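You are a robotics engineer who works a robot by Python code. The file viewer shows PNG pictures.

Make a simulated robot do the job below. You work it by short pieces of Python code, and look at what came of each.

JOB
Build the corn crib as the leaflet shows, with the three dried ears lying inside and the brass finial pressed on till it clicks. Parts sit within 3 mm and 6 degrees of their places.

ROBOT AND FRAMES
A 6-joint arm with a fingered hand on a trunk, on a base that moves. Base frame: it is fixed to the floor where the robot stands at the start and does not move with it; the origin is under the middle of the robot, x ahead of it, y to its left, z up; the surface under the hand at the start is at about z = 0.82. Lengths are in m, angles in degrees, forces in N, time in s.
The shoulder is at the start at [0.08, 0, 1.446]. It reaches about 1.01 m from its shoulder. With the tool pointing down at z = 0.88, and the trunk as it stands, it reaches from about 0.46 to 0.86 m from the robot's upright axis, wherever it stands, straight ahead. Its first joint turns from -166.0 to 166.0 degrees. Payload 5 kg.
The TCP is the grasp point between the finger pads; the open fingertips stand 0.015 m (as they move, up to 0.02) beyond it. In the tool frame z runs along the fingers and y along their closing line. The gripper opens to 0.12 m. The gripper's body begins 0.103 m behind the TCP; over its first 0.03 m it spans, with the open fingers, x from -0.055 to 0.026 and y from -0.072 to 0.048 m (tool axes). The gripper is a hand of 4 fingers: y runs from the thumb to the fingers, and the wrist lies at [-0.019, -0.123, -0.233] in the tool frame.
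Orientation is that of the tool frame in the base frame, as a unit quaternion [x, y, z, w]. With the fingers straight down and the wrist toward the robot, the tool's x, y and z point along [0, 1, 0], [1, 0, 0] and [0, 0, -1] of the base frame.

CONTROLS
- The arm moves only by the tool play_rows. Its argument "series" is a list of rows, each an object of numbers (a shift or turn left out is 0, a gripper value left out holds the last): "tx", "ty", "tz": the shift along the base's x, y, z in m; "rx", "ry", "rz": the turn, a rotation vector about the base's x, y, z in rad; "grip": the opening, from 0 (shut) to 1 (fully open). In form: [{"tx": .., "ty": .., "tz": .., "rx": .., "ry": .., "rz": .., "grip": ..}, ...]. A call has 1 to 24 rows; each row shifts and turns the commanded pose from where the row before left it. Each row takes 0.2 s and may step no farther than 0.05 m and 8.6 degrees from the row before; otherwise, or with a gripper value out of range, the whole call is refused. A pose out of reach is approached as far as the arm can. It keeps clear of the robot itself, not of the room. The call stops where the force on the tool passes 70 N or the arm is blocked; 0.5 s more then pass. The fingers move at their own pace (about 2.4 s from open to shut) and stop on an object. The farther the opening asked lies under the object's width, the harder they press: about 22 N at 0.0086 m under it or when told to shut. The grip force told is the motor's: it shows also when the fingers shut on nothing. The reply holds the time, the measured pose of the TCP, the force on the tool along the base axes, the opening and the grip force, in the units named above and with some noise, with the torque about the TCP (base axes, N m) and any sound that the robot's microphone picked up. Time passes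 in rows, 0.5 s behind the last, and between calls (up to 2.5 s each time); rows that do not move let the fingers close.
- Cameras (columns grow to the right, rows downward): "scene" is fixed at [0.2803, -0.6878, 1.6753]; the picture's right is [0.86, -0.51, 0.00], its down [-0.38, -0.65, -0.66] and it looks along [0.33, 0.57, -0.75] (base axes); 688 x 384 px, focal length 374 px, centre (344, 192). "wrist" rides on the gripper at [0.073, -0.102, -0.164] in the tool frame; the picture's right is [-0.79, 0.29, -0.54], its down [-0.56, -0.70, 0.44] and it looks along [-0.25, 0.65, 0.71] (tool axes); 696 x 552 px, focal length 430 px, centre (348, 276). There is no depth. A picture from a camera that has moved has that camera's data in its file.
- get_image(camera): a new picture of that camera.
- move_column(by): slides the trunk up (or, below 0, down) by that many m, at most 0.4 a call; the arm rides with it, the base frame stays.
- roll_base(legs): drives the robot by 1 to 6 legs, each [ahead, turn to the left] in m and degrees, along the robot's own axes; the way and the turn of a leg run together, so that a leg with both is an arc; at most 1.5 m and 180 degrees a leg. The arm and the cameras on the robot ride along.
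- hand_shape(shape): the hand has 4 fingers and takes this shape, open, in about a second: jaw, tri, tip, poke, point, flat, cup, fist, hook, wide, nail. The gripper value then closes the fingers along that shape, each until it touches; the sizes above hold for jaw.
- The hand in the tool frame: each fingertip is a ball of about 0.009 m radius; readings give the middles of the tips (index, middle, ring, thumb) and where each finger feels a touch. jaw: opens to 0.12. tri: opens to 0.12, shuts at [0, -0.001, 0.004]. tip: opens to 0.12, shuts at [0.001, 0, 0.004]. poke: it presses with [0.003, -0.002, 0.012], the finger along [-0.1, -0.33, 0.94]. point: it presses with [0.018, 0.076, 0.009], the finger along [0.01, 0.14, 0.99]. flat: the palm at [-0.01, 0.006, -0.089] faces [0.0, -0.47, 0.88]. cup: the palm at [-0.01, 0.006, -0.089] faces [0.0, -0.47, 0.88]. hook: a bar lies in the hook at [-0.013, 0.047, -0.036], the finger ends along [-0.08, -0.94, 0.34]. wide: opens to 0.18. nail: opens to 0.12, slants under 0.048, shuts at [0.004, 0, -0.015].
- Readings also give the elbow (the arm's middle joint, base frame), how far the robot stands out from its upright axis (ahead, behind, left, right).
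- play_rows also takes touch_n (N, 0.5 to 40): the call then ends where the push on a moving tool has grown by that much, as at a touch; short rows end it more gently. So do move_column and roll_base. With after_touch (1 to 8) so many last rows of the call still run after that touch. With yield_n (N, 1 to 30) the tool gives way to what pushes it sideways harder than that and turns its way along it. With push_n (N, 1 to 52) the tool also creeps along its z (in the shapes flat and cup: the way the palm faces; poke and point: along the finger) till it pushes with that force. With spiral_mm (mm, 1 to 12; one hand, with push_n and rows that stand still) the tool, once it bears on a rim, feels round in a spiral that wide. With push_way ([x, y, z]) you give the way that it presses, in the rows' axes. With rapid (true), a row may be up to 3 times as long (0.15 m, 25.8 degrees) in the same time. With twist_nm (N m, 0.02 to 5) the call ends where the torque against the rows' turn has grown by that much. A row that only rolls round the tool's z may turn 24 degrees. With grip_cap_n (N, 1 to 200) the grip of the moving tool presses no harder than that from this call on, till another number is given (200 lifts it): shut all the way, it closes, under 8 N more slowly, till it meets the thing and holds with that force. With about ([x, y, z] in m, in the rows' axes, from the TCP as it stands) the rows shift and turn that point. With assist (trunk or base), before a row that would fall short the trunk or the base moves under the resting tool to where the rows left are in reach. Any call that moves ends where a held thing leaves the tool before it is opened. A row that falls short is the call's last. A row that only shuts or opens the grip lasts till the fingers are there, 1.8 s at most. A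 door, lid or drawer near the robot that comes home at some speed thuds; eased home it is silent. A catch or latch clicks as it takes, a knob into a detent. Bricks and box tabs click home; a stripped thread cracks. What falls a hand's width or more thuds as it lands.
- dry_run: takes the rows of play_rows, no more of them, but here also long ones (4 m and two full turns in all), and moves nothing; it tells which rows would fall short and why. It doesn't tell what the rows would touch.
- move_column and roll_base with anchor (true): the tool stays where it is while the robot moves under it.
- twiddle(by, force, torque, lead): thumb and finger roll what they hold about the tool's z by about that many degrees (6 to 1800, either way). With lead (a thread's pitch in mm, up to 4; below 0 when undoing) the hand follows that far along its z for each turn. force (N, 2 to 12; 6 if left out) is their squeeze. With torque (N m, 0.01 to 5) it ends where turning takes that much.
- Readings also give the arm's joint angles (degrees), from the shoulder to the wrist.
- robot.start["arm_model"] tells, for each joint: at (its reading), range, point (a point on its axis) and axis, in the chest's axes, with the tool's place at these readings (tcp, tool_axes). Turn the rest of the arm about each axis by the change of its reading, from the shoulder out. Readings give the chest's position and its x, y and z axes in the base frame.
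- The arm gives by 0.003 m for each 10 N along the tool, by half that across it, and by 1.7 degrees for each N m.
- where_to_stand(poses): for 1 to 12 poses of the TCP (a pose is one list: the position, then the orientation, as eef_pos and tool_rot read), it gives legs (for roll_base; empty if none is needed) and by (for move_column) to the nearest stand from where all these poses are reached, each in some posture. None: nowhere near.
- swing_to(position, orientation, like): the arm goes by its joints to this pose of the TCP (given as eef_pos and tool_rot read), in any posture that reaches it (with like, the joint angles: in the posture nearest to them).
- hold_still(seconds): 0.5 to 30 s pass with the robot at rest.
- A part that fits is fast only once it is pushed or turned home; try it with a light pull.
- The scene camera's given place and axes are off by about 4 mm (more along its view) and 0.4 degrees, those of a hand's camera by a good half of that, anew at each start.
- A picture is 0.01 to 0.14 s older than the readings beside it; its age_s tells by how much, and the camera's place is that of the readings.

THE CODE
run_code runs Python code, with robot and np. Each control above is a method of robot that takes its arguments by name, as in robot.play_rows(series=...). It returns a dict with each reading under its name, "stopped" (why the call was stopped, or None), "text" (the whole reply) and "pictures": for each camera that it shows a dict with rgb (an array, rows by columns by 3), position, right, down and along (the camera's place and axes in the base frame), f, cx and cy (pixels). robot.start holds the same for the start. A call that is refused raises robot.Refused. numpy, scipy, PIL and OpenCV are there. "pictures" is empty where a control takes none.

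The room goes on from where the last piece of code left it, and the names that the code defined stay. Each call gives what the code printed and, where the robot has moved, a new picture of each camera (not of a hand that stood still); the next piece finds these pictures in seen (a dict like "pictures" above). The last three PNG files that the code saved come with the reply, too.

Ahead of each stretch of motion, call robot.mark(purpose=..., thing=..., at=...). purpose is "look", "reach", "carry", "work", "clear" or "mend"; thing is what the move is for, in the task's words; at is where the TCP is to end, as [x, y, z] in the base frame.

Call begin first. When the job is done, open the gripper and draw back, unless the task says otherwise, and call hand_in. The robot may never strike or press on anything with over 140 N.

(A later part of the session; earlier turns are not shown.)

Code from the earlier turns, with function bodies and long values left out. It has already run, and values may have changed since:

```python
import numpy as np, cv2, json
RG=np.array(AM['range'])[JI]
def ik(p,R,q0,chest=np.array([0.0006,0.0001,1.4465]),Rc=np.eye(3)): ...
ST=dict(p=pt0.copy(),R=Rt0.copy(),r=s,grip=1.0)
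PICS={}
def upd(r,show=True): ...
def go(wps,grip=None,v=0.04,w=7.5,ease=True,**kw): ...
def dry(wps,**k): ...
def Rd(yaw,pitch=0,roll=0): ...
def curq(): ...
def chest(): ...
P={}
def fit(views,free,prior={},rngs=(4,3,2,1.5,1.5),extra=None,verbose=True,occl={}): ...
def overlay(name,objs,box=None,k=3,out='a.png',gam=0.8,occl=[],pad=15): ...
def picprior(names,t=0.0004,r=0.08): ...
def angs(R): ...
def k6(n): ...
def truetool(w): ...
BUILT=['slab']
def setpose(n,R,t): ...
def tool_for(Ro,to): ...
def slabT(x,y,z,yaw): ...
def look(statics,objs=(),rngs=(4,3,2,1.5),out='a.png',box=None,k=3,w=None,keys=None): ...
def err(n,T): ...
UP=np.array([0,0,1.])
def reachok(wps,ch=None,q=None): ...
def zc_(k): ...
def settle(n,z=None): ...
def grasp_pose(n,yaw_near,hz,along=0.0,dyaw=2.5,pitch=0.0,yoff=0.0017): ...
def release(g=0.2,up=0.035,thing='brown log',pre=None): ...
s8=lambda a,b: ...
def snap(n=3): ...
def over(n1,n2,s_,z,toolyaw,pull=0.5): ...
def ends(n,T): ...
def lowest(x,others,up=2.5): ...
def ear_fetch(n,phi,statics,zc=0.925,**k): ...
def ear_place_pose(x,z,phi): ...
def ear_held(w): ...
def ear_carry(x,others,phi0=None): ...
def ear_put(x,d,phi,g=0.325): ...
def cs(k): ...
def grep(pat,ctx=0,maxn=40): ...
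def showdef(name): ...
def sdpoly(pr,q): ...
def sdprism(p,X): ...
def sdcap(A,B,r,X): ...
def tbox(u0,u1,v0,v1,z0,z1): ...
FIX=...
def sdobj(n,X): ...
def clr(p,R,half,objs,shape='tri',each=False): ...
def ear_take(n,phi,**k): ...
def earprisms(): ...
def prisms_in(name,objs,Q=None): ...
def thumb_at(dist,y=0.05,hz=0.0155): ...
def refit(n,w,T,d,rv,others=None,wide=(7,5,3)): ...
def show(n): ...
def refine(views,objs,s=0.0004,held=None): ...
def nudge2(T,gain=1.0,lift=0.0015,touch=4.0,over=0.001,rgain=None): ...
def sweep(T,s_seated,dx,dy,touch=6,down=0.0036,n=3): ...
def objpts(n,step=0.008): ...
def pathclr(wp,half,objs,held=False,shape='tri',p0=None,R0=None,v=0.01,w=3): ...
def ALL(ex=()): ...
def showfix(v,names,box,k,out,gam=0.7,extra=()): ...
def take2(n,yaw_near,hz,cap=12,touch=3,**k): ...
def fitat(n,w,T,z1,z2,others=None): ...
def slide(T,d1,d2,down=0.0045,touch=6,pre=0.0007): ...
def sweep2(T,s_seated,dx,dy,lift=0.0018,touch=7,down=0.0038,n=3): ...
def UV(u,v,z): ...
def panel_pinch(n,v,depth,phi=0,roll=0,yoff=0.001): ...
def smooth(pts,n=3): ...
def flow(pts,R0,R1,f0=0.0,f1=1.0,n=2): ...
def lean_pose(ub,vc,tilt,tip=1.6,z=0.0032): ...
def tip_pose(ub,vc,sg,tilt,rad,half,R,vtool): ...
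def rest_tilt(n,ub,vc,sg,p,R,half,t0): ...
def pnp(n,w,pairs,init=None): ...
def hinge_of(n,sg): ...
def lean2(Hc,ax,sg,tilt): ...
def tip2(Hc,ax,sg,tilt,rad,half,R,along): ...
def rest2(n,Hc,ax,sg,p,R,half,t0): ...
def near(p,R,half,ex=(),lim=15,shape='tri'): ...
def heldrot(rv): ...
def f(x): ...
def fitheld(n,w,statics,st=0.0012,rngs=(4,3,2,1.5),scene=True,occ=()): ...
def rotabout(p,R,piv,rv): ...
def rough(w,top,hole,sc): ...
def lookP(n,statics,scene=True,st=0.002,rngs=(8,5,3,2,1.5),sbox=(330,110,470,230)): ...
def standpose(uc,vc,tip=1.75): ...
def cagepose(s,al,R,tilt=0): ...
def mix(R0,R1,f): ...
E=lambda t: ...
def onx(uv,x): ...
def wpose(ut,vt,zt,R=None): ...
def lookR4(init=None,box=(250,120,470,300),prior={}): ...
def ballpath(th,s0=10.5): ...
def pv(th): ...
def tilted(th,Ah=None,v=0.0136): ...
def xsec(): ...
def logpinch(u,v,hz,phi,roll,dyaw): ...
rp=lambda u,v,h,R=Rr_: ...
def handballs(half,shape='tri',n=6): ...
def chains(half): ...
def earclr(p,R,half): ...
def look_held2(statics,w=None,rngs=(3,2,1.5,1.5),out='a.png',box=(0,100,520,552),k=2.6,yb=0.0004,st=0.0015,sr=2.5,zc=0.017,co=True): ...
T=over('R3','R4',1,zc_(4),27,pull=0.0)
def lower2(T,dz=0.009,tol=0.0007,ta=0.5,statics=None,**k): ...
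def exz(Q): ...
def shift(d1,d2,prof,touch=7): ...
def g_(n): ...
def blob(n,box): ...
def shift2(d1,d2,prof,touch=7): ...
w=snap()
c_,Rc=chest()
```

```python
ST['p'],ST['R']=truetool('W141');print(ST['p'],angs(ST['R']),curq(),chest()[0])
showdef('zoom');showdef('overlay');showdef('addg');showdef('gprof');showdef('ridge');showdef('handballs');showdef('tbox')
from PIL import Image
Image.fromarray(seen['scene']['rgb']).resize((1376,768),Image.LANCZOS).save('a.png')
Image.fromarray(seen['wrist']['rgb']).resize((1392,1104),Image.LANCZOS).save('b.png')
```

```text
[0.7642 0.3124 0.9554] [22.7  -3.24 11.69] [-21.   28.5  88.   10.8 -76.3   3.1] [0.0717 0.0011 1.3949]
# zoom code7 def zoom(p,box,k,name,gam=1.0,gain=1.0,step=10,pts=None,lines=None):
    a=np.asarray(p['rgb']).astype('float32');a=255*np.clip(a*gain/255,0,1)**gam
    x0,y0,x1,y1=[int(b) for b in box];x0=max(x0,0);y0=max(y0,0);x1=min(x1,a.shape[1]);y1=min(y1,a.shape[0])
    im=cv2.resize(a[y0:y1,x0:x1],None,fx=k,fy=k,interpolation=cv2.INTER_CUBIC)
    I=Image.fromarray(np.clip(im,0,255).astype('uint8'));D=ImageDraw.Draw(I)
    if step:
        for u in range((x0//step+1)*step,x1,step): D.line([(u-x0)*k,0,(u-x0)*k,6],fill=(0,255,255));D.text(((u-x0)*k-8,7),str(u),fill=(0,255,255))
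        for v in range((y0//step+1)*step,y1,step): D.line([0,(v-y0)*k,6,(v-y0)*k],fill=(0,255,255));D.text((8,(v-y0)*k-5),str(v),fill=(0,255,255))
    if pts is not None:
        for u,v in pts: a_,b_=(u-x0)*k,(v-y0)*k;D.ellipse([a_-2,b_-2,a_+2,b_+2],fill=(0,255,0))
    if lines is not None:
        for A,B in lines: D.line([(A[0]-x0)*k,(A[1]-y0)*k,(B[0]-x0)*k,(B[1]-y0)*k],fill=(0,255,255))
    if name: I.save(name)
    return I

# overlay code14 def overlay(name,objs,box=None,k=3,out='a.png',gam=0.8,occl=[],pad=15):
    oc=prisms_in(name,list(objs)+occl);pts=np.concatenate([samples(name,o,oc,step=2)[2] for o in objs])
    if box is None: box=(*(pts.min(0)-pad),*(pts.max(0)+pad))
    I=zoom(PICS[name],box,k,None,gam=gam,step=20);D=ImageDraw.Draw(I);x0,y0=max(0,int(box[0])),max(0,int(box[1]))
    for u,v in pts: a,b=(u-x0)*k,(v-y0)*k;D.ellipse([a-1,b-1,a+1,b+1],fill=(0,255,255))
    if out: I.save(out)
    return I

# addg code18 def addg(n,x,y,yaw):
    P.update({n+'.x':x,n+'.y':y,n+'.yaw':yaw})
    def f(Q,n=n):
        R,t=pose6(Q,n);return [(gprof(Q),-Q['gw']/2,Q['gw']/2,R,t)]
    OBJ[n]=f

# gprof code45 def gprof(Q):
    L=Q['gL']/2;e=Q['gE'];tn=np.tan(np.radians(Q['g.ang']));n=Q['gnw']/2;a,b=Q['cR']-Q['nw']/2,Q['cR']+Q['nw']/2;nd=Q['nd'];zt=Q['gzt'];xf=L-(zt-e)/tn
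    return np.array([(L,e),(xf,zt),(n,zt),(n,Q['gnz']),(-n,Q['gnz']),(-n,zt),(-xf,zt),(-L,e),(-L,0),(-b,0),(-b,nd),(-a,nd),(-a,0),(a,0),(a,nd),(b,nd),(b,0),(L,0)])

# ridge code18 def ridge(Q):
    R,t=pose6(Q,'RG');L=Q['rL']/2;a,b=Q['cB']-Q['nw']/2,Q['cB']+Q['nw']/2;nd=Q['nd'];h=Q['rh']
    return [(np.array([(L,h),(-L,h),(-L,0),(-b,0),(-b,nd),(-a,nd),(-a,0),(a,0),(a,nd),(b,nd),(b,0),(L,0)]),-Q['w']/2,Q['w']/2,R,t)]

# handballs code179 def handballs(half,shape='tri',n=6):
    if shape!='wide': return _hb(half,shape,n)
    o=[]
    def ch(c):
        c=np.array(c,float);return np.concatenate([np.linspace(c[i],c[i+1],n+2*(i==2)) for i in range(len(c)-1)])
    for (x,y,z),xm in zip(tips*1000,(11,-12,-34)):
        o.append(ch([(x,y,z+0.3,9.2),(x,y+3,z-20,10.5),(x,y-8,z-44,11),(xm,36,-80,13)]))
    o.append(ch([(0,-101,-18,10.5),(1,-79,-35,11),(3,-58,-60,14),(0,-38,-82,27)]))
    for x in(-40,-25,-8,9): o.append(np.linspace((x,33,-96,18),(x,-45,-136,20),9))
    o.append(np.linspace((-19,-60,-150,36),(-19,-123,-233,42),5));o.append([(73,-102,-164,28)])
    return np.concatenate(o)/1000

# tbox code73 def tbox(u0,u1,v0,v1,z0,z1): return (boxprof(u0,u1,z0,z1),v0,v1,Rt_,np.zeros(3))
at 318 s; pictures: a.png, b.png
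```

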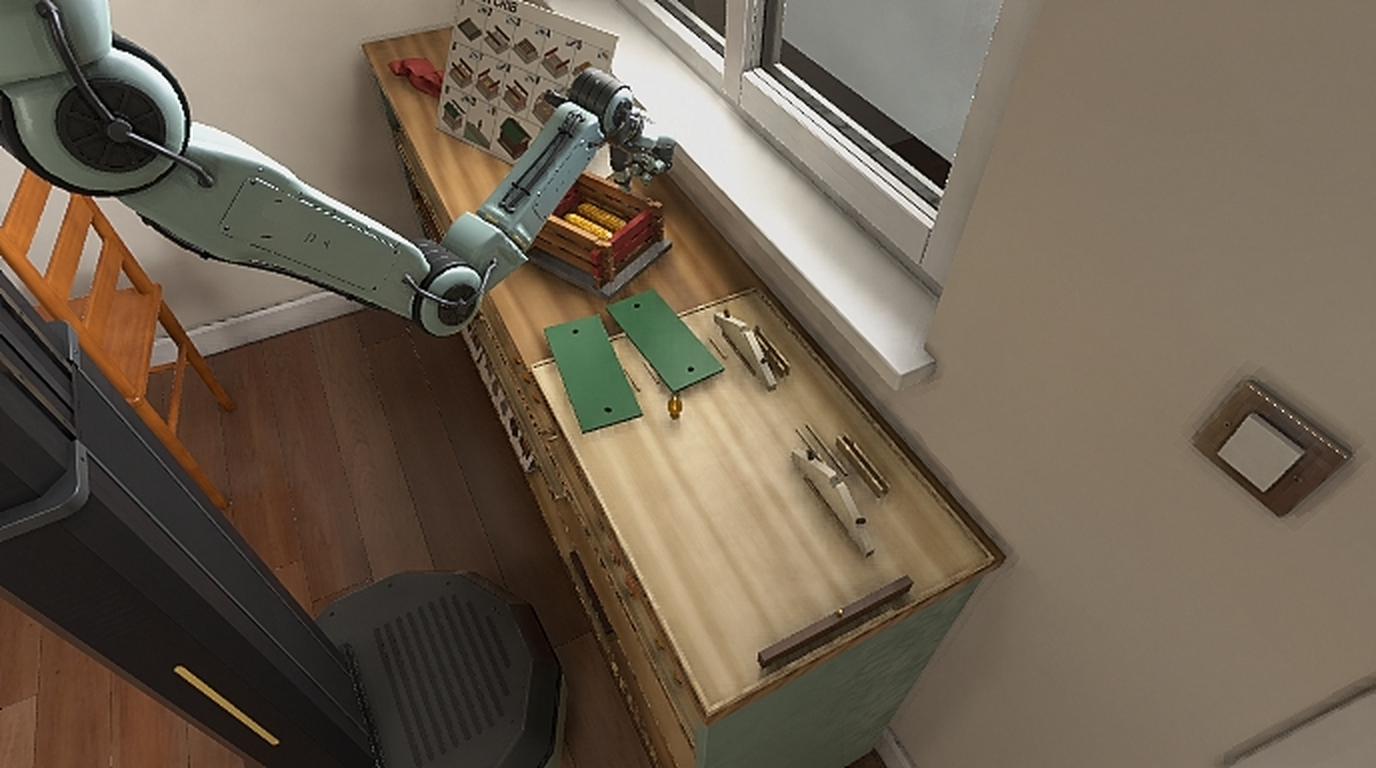

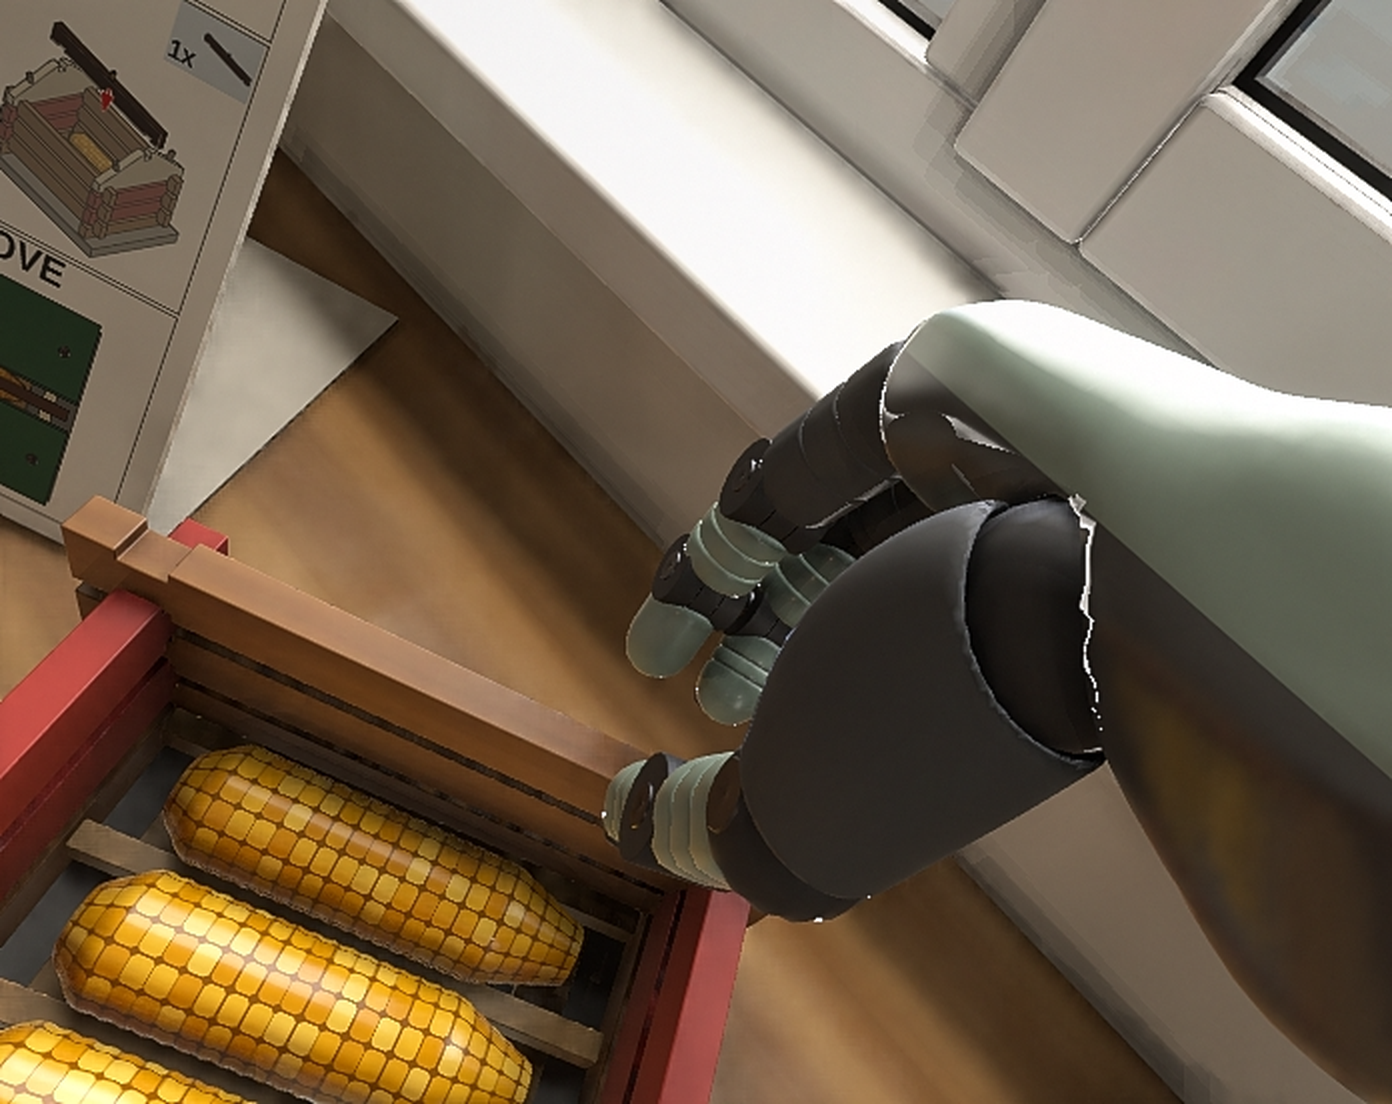

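```python
OB=list(dict.fromkeys(ALL()+['erail']));print(OB)
gp,gR=grasp_pose('G1',0,0.039);print(gp,angs(gR))
p0=ST['p'].copy();hv=gp+UP*0.04
wp=flow([p0,p0+[0,-0.02,0.012],np.r_[hv[0]-0.003,hv[1]+0.03,0.945],hv],ST['R'],gR,0.05,0.9)
reachok(wp+[(gp,gR)]);pathclr(wp,0.022,OB);print(near(gp,gR,0.022,lim=30))
c_,Rc=chest()
for n,yn,hz in(('G1',0,0.039),('G2',0,0.039),('RG',87,0.017),('RG',-93,0.017)):
    a,b=grasp_pose(n,yn,hz)
    for dz in (0,0.1):
        q,e=ik(a,b,curq(),c_+UP*dz,Rc);print(n,yn,dz,q.round(0),round(e,4))
print(RG.T)
```

```text
['slab', 'B4', 'B5', 'R1', 'R2', 'B3', 'B2', 'R3', 'R4', 'B1', 'B6', 'G1', 'G2', 'P1', 'P2', 'RG', 'floor', 'table', 'rim', 'sill', 'wall', 'hold1', 'hold2', 'leaflet', 'finial', 'grail', 'pegs', 'frim', 'erail']
[ 0.7764 -0.028   0.8673] [-0.54  0.    0.  ]
ik err 0.0 qmin [-20.  19.  89.   2. -85.  -5.] qmax [  5.  28. 100.  11. -73.   3.] end [  5.  19.  90.   3. -73.  -5.]
hand {'B6': (18.8, 0.0), 'G1': (9.0, 1.0), 'sill': (16.7, 1.0)}
{'G1': -14.5, 'floor': 22.1, 'table': 26.4, 'sill': 15.9, 'hold1': 8.3, 'grail': 16.1, 'pegs': 23.6, 'erail': 28.2}
G1 0 0 [  5.  19.  90.   3. -73.  -5.] 0.0
G1 0 0.1 [  5.  18.  75.   3. -56.  -6.] 0.0
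G2 0 0 [ 37.  28.  77.  22. -74. -37.] 0.0
G2 0 0.1 [ 37.  28.  60.  25. -59. -44.] 0.0
RG 87 0 [  50.   62.   12.   23.  -96. -141.] 0.0543
RG 87 0.1 [  50.   55.   12.   23.  -86. -144.] 0.0874
RG -93 0 [ 37.  28.  72. -30. -78.  54.] 0.0
RG -93 0.1 [ 37.  30.  53. -33. -63.  64.] 0.0
[[-164.  -66.    2. -164. -115. -172.]
 [ 164.  124.  147.  164.  115.  172.]]
at 318 s; pictures: none, as the robot has not moved
```

```python
showdef('_hb');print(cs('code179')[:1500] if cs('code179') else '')
B=handballs(0.022);X=B[:,:3]@gR.T+gp;d=sdobj('G1',X)-B[:,3]
for i in np.argsort(d)[:8]: print((B[i]*1000).round(0),round(d[i]*1000,1))
print(ST['r']['fingertips'])
```

```text
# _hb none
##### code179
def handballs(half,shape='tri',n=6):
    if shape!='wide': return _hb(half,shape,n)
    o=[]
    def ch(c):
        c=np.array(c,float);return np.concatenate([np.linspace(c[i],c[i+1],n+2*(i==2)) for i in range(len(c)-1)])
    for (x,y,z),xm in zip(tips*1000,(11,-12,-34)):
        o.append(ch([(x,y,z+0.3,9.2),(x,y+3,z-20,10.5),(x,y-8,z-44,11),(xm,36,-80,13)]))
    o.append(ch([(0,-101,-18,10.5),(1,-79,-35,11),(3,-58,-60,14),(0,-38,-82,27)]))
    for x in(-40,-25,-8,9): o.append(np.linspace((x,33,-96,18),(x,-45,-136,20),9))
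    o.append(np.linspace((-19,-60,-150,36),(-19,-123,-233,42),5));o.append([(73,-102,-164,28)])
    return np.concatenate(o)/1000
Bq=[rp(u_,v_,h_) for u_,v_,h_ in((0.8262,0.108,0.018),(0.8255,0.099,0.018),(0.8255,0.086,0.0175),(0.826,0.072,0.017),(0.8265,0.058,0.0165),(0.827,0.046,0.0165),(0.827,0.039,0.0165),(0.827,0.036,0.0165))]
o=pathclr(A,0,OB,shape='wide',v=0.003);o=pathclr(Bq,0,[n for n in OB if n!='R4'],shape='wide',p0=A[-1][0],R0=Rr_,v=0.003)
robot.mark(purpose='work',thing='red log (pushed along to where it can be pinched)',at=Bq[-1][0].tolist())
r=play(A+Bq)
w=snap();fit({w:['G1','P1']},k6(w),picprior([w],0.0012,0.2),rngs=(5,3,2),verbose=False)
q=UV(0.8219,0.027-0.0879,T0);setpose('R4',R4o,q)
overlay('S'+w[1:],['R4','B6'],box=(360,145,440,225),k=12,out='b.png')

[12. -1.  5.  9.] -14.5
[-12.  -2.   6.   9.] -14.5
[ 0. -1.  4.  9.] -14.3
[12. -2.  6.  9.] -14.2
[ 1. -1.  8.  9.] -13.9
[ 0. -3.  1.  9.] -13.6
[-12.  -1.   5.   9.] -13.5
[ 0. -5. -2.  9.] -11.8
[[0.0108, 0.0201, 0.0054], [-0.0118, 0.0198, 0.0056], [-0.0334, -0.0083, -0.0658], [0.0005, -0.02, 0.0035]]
at 318 s; pictures: none, as the robot has not moved
```

```python
pathclr(wp,22,OB);print(near(gp,gR,22,lim=30));print(near(gp,gR,15,lim=30))
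for dz in (0.03,0.06,0.09,0.1): print(dz,near(gp+UP*dz,gR,15,ex=['G1'],lim=30))
```

```text
hand {'B6': (21.9, 0.0), 'G1': (14.9, 1.0), 'sill': (10.5, 0.94)}
{'G1': 5.7, 'P1': 25.2, 'floor': 22.7, 'table': 27.1, 'sill': 15.9, 'hold1': 4.1, 'grail': 18.8, 'pegs': 23.6, 'erail': 18.2}
{'G1': -1.1, 'floor': 22.5, 'table': 26.9, 'sill': 15.9, 'hold1': 7.1, 'grail': 16.8, 'pegs': 23.6, 'erail': 20.1}
0.03 {'sill': 14.3}
0.06 {'sill': 12.4}
0.09 {'sill': 12.5}
0.1 {'sill': 15.7}
at 318 s; pictures: none, as the robot has not moved
```

```python
gp,gR=grasp_pose('G1',0,0.040);hv=gp+UP*0.038
wp=flow([p0,p0+[0,-0.02,0.012],np.r_[hv[0]-0.006,hv[1]+0.035,0.942],hv],ST['R'],gR,0.05,0.9)
pathclr(wp,20,OB)
robot.mark(purpose='reach',thing='gable',at=gp.tolist());go(wp)
b4=[P['G1.'+k] for k in('x','y','yaw')]
w=look(['P1'],['G1'],box=(0,100,620,552),k=2.2);print(w,b4,[P['G1.'+k] for k in('x','y','yaw')])
```

```text
hand {'B6': (21.2, 0.0), 'G1': (12.9, 1.0), 'sill': (11.7, 1.0)}
t=320.3 p=[0.7761, -0.0292, 0.9066] F=[0.1, 0.3, -0.8] T=[-0.02, 0.0, 0.01] w=0.0183 gf=0.1 q=[5.4, 20.8, 0.0, 94.7, 2.9, -79.2, -4.7] stop=None | joints allow a turn about the tool's z of: [130.0, -110.0]
W142 [ 0.7758 -0.0281  0.9071] [-0.33  0.4  -0.19]
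W142.tx=-0.70±0.41; W142.ty=-0.70±0.37; W142.tz=-0.38±0.31; W142.rx=0.16±0.09; W142.ry=-0.14±0.09; W142.rz=0.01±0.08; G1.x=775.60±0.13; G1.y=-27.63±0.17; G1.yaw=-92.82±0.10
W142/P1:56,0.15  W142/G1:203,0.12
W142 [0.7746559116590274, -0.02844186829289703, -93.04163344017009] [0.7756018912001623, -0.027634926002420488, -92.81926682853057]
at 320 s; pictures: scene, wrist, a.png
```

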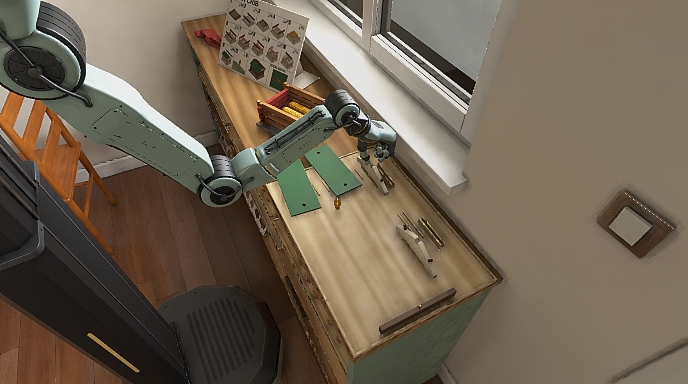

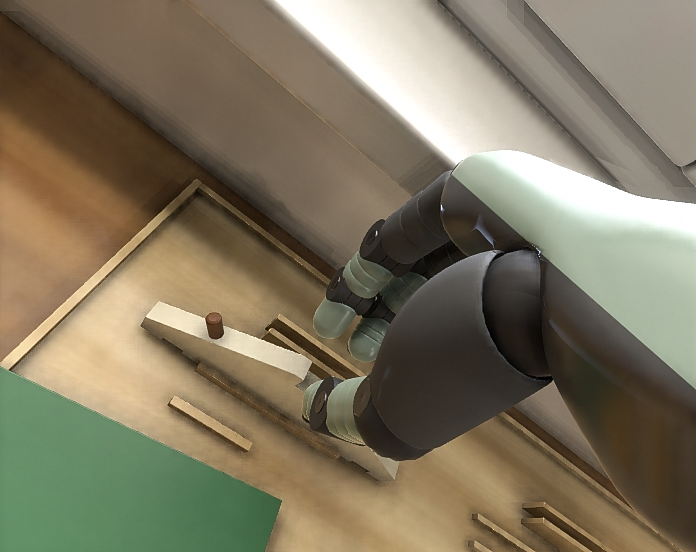

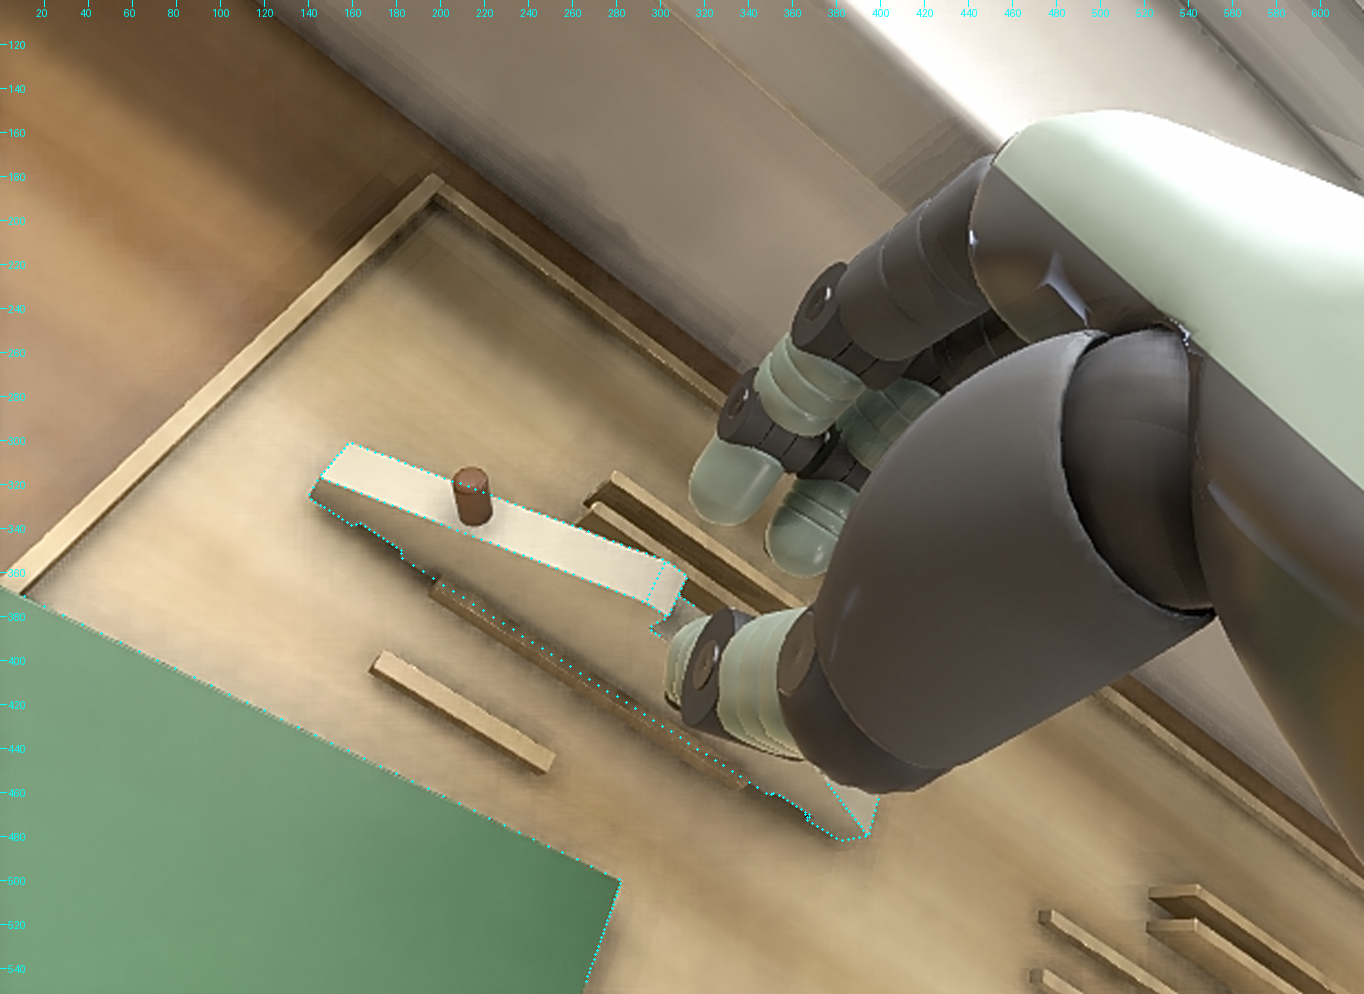

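```python
w=take2('G1',0,0.040,cap=13)
print(ST['r']['touch'],ST['r']['fingertips'])
w=look_held2(['P1'],w=w,co=False,box=(0,100,620,552),k=2.2)
```

```text
t=322.3 p=[0.7772, -0.0303, 0.8672] F=[0.0, -0.3, -0.2] T=[-0.01, -0.01, 0.01] w=0.0183 gf=0.1 q=[5.5, 19.5, 0.0, 90.0, 3.0, -73.1, -5.2] stop=None | joints allow a turn about the tool's z of: [120.0, -100.0]
t=323.8 p=[0.7771, -0.0302, 0.8674] F=[-0.2, -0.2, -0.5] T=[0.06, -0.02, -0.02] w=0.0046 gf=13.0 q=[5.5, 19.5, 0.0, 90.1, 3.0, -73.1, -5.1] stop=None | mean force: [-0.18, -0.03, 0.22] ; touch: [[0.0105, 0.0072, 0.0046], [-0.011, 0.0056, 0.0039], -, [-0.0008, -0.0055, 0.0044]] ; joints allow a turn about the tool's z of: [120.0, -100.0]
W143 [ 0.7765 -0.0295  0.8679] [-0.37  0.35 -0.2 ]
in hand [ 1.9842 -0.7161 39.559 ] [-177.55   -0.21 -179.66]
[[0.0105, 0.0072, 0.0046], [-0.011, 0.0056, 0.0039], None, [-0.0008, -0.0055, 0.0044]] [[0.0111, 0.0136, 0.0053], [-0.0116, 0.0124, 0.0043], [-0.0326, -0.0086, -0.0732], [-0.0007, -0.0133, 0.0039]]
W143.tx=-0.43±0.46; W143.ty=-0.85±0.54; W143.tz=0.40±0.74; W143.rx=0.17±0.12; W143.ry=-0.07±0.12; W143.rz=-0.05±0.08; G1.x=775.81±0.29; G1.y=-28.16±0.37; G1.z=827.42±0.79; G1.yaw=-92.42±0.19; G1.pitch=-0.32±0.36; G1.roll=-3.31±0.24
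W143/P1:57,0.10  W143/G1:174,0.11
in hand [ 0.2374 -1.7422 40.4093] [-177.79    0.18  176.95]
pinch in part [ 0.3  0.4 36.3]
at 324 s; pictures: scene, wrist, a.png
```

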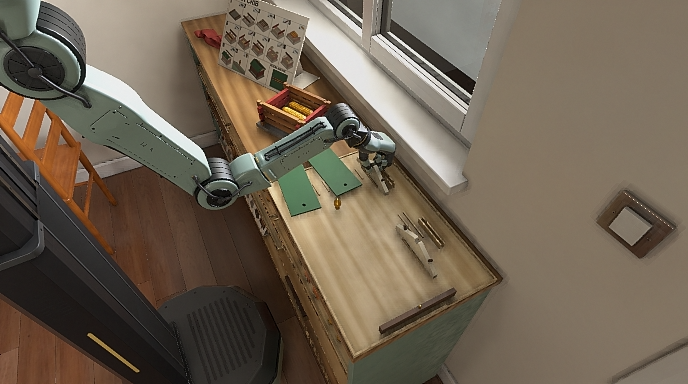

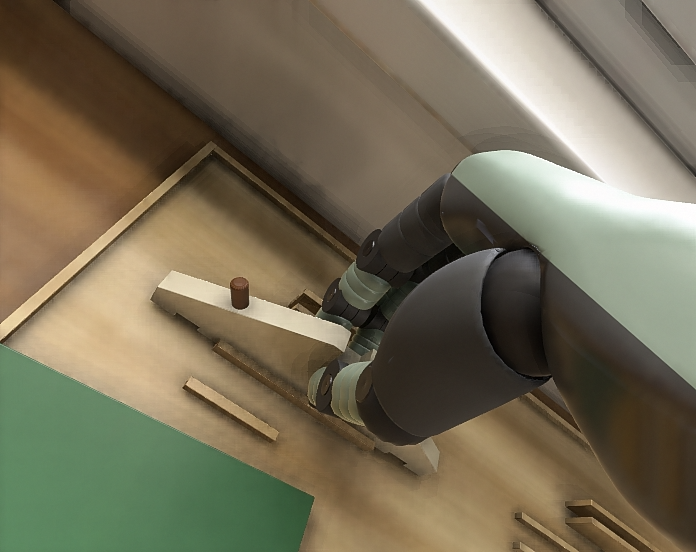

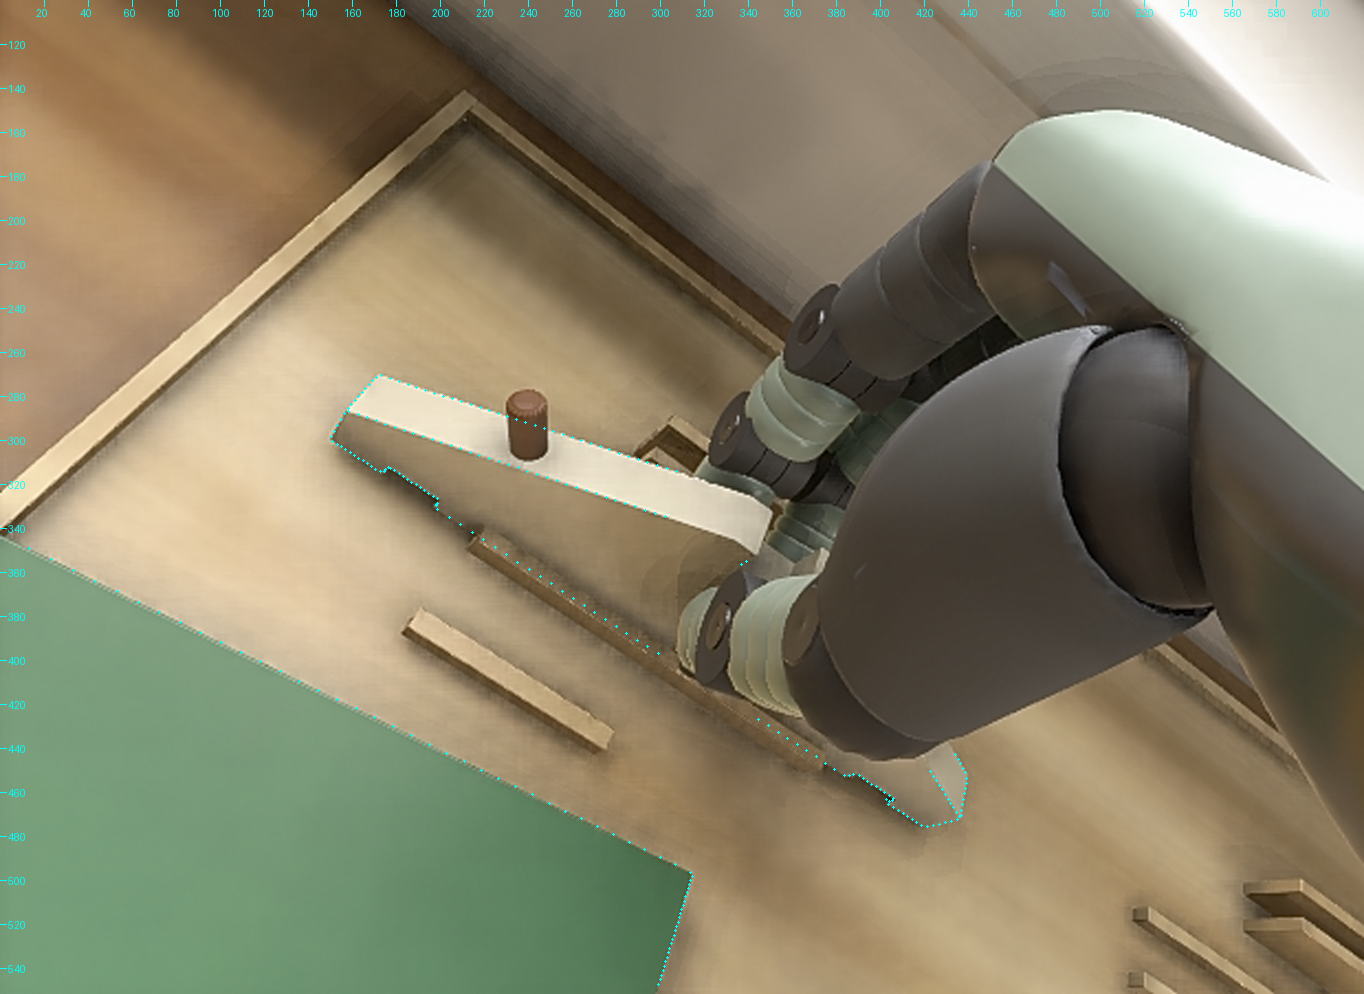

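```python
T=over('B6','B1',1,zc_(5),-63,pull=0.0);tp,tR=tool_for(*T);print(tp,angs(tR))
robot.mark(purpose='carry',thing='gable',at=tp.tolist())
r=robot.move_column(by=0.10);upd(r,True)
FIX.pop('pegs');OB.remove('pegs')
w=snap();ST['p'],ST['R']=truetool(w)
w=look_held2(['P1'],w=w,box=(0,100,620,552),k=2.2);print(chest()[0])
```

```text
notches [68.4844 84.5258] [-68.6034  84.7953] -> [-0.0595 84.6606] -0.11
[0.6484 0.4066 0.9565] [-63.68  -3.06   0.06]
t=325.6 p=[0.7766, -0.0307, 0.9664] F=[-0.4, 1.2, -0.6] T=[-0.02, 0.01, 0.01] w=0.0047 gf=12.5 q=[5.5, 19.4, 0.0, 90.0, 3.0, -72.9, -5.2] stop=None | touch: [[0.011, 0.0059, 0.005], [-0.0115, 0.006, 0.0038], -, [-0.0014, -0.0061, 0.0036]]
W144 [ 0.7765 -0.0299  0.9668] [-0.49  0.37 -0.19]
coarse (np.float64(-0.5), np.float64(-2.0), 0.001, 0) 8.86
in hand [-0.0312 -1.7333 40.3958] [-178.29    2.17  177.03]
W144.tx=-0.55±0.58; W144.ty=-0.59±0.62; W144.tz=0.17±0.74; W144.rx=0.19±0.10; W144.ry=-0.13±0.11; W144.rz=-0.05±0.10; G1.x=775.16±0.28; G1.y=-29.24±0.33; G1.z=926.68±0.81; G1.yaw=-91.80±0.16; G1.pitch=-1.47±0.28; G1.roll=-3.39±0.21
W144/P1:54,0.21  W144/G1:179,0.11
in hand [-0.6369 -1.9418 39.9668] [-178.49    1.39  176.91]
pinch in part [ 0.2  0.4 35.8]
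[ 0.0725 -0.0004  1.4955]
at 326 s; pictures: scene, wrist, a.png
```

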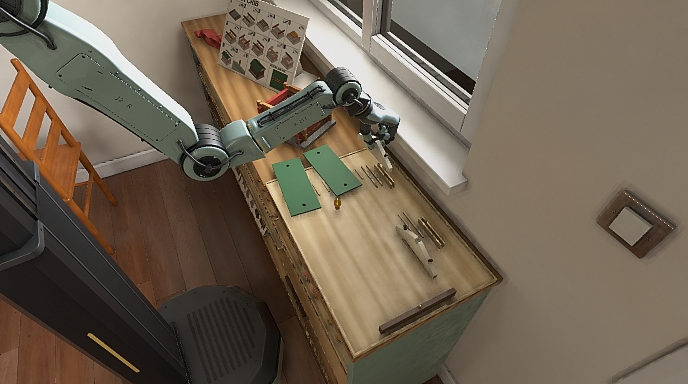

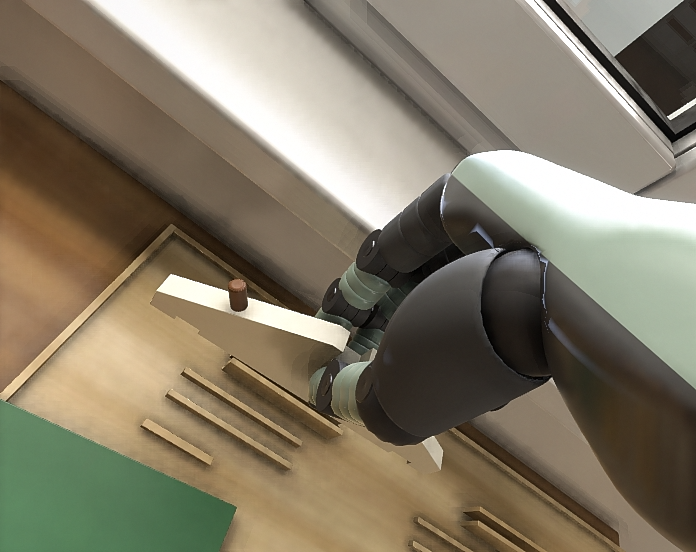

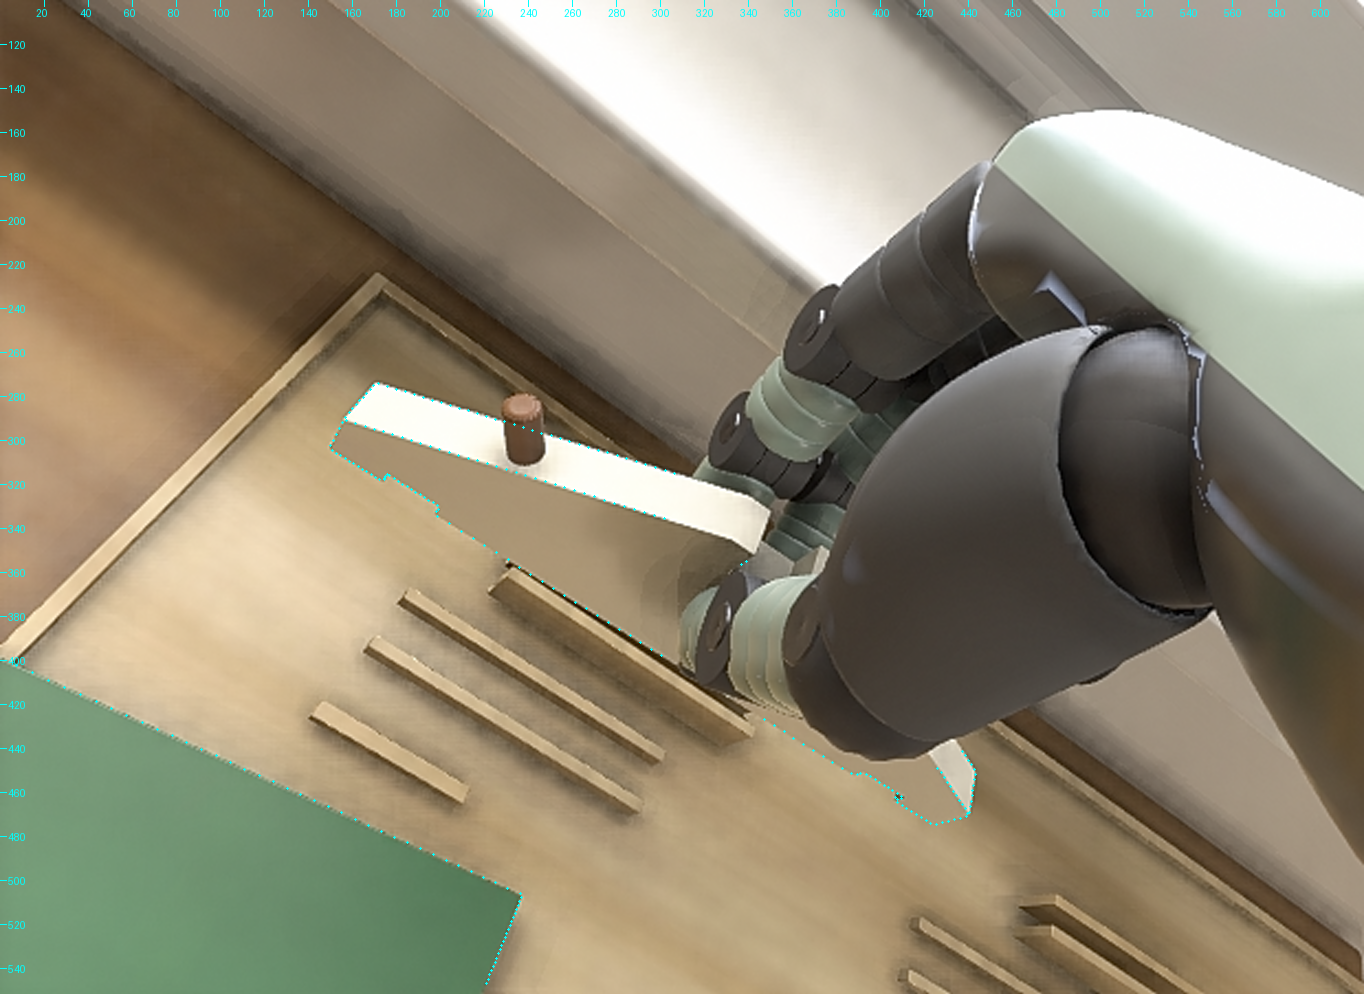

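```python
T=over('B6','B1',1,zc_(5),-63,pull=0.0);tp,tR=tool_for(*T);print(tp,angs(tR))
p0=ST['p'].copy();hv=tp+UP*0.018
wp=flow([p0,np.r_[0.745,0.03,0.985],np.r_[0.69,0.25,0.99],np.r_[hv[0]+0.004,hv[1]-0.015,0.988],hv],ST['R'],tR,0.1,0.9)
print(reachok(wp+[(tp,tR)]));o=pathclr(wp,15,[n for n in OB if n!='G1'],held=True);print(near(tp,tR,20,ex=['G1'],lim=40))
dry(wp)
```

```text
notches [68.4844 84.5258] [-68.6034  84.7953] -> [-0.0595 84.6606] -0.11
[0.6485 0.4064 0.956 ] [-64.38  -3.12   1.31]
ik err 0.0 qmin [ -51.   14.   36.  -41. -108.   -1.] qmax [  2.  48. 100.   1. -76. 114.] end [ -51.   48.   36.  -37. -101.  114.]
True
hand {'sill': (19.8, 0.0)}
held {'R3': (23.7, 1.0), 'B1': (10.2, 1.0), 'B6': (10.2, 1.0)}
{'R3': 30.7}
every row is in reach
fingertips at the last pose, as now bent (base frame): [[0.664, 0.398, 0.972], [0.643, 0.389, 0.971], [0.613, 0.398, 1.052], [0.643, 0.416, 0.971]]
at 326 s; pictures: scene, wrist
```

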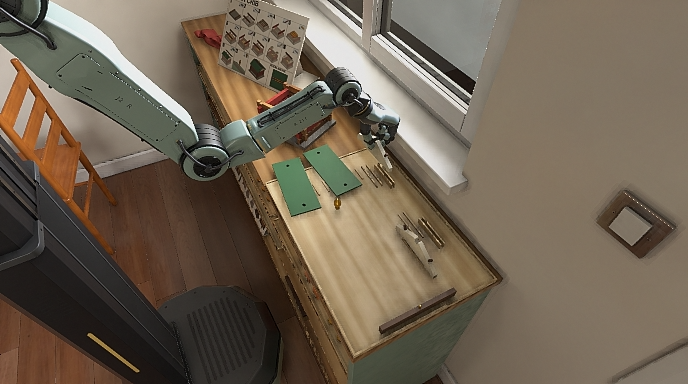

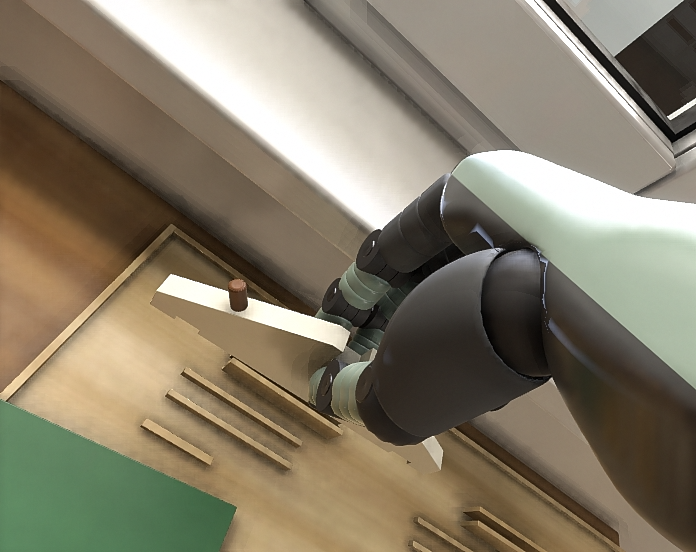

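```python
robot.mark(purpose='carry',thing='gable',at=tp.tolist());go(wp,v=0.035,w=6)
w=look_held2(BUILT,box=(0,100,620,552),k=2.2);err('G1',T);e=ends('G1',T)
```

```text
t=329.0 p=[0.6467, 0.405, 0.9751] F=[-0.8, 0.1, 0.0] T=[0.04, -0.04, -0.03] w=0.0056 gf=12.6 q=[-51.3, 46.7, 0.0, 42.5, -37.6, -104.6, 111.6] stop=None | touch: [[0.0119, 0.0049, 0.0054], [-0.0118, 0.0061, 0.0042], -, [-0.0012, -0.0058, 0.0047]] ; joints allow a turn about the tool's z of: [10.0, -210.0]
W145 [0.6466 0.4059 0.9761] [-64.58  -3.3    1.5 ]
coarse (np.float64(-3.5), np.float64(2.0), 0, 0) 8.74
in hand [ 0.4816 -1.9749 39.9675] [178.01  -0.61 176.86]
W145.tx=-3.23±0.29; W145.ty=0.67±0.20; W145.tz=0.31±0.10; W145.rx=0.09±0.04; W145.ry=0.34±0.05; W145.rz=-0.02±0.03; G1.x=649.14±0.16; G1.y=406.61±0.25; G1.z=934.28±0.47; G1.yaw=-153.04±0.22; G1.pitch=1.38±0.38; G1.roll=1.64±0.18
W145/slab:219,0.20  W145/B4:24,0.54  W145/B5:26,0.39  W145/R1:105,0.51  W145/R2:65,0.26  W145/B3:38,0.21  W145/B2:43,0.65  W145/R3:171,0.73  W145/R4:96,0.09  W145/B1:70,0.30  W145/B6:152,0.23  W145/G1:160,0.16
in hand [ 0.3678 -1.5786 40.2637] [178.45  -0.21 178.05]
pinch in part [ 0.3  0.7 36.1]
G1 off target (slab axes) mm [ 0.37  0.14 18.25] deg [-1.61 -1.42  2.83]
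ends [ 0.5 -3.2 16.6] [ 0.3  3.5 19.9]
at 329 s; pictures: scene, wrist, a.png
```

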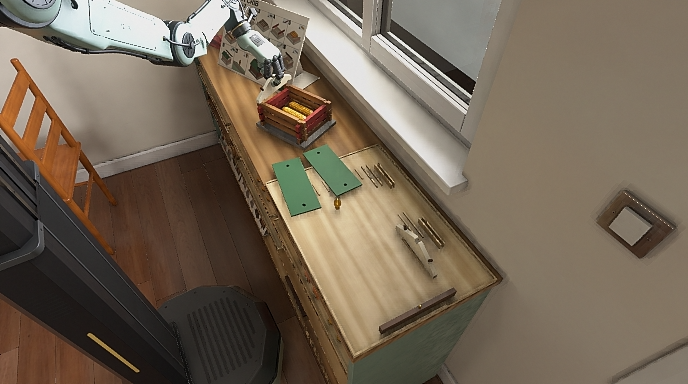

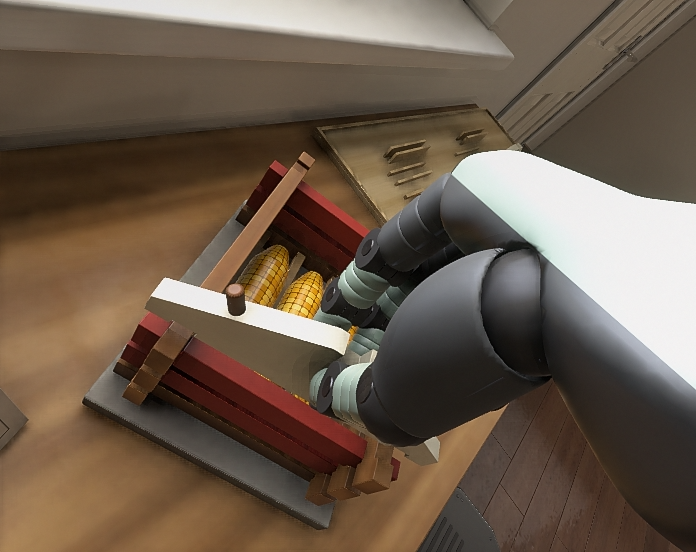

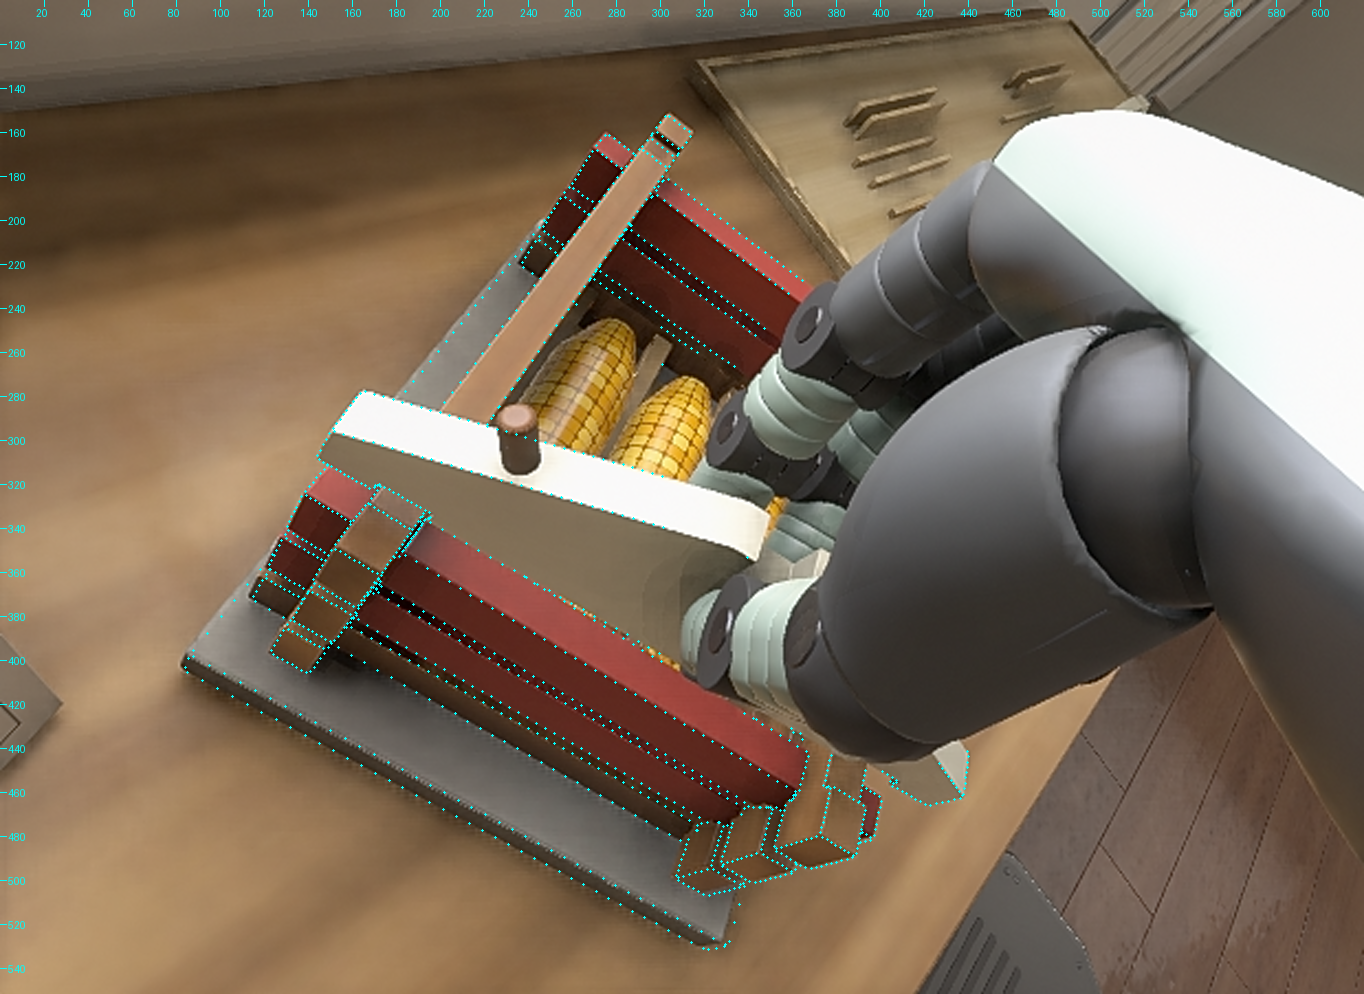

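```python
for k in k6(w): P[k]=0.0
fit({w:BUILT},k6(w),picprior([w],0.003,0.5),rngs=(6,4,3,2,1.5),occl={w:['G1']})
print(truetool(w)[0],ST['r']['eef_pos'] if 'eef_pos' in ST['r'] else '',PICS[w].get('age_s'))
overlay(w,BUILT,box=(70,290,260,460),k=7,occl=['G1'],out='a.png');overlay(w,BUILT,box=(280,400,450,545),k=7,occl=['G1'],out='b.png');overlay(w,BUILT,box=(190,140,380,300),k=7,occl=['G1'],out='c.png')
```

```text
W145.tx=-7.15±0.30; W145.ty=0.34±0.20; W145.tz=0.34±0.10; W145.rx=-0.01±0.04; W145.ry=1.08±0.05; W145.rz=-0.33±0.03
W145/slab:227,0.36  W145/B4:25,0.39  W145/B5:30,0.71  W145/R1:107,0.60  W145/R2:60,0.29  W145/B3:30,0.48  W145/B2:42,0.40  W145/R3:179,0.35  W145/R4:98,0.27  W145/B1:70,0.31  W145/B6:154,0.35
[0.6483 0.4076 0.974 ] [0.6467, 0.405, 0.9751] 0.032
at 329 s; pictures: a.png, b.png, c.png
```

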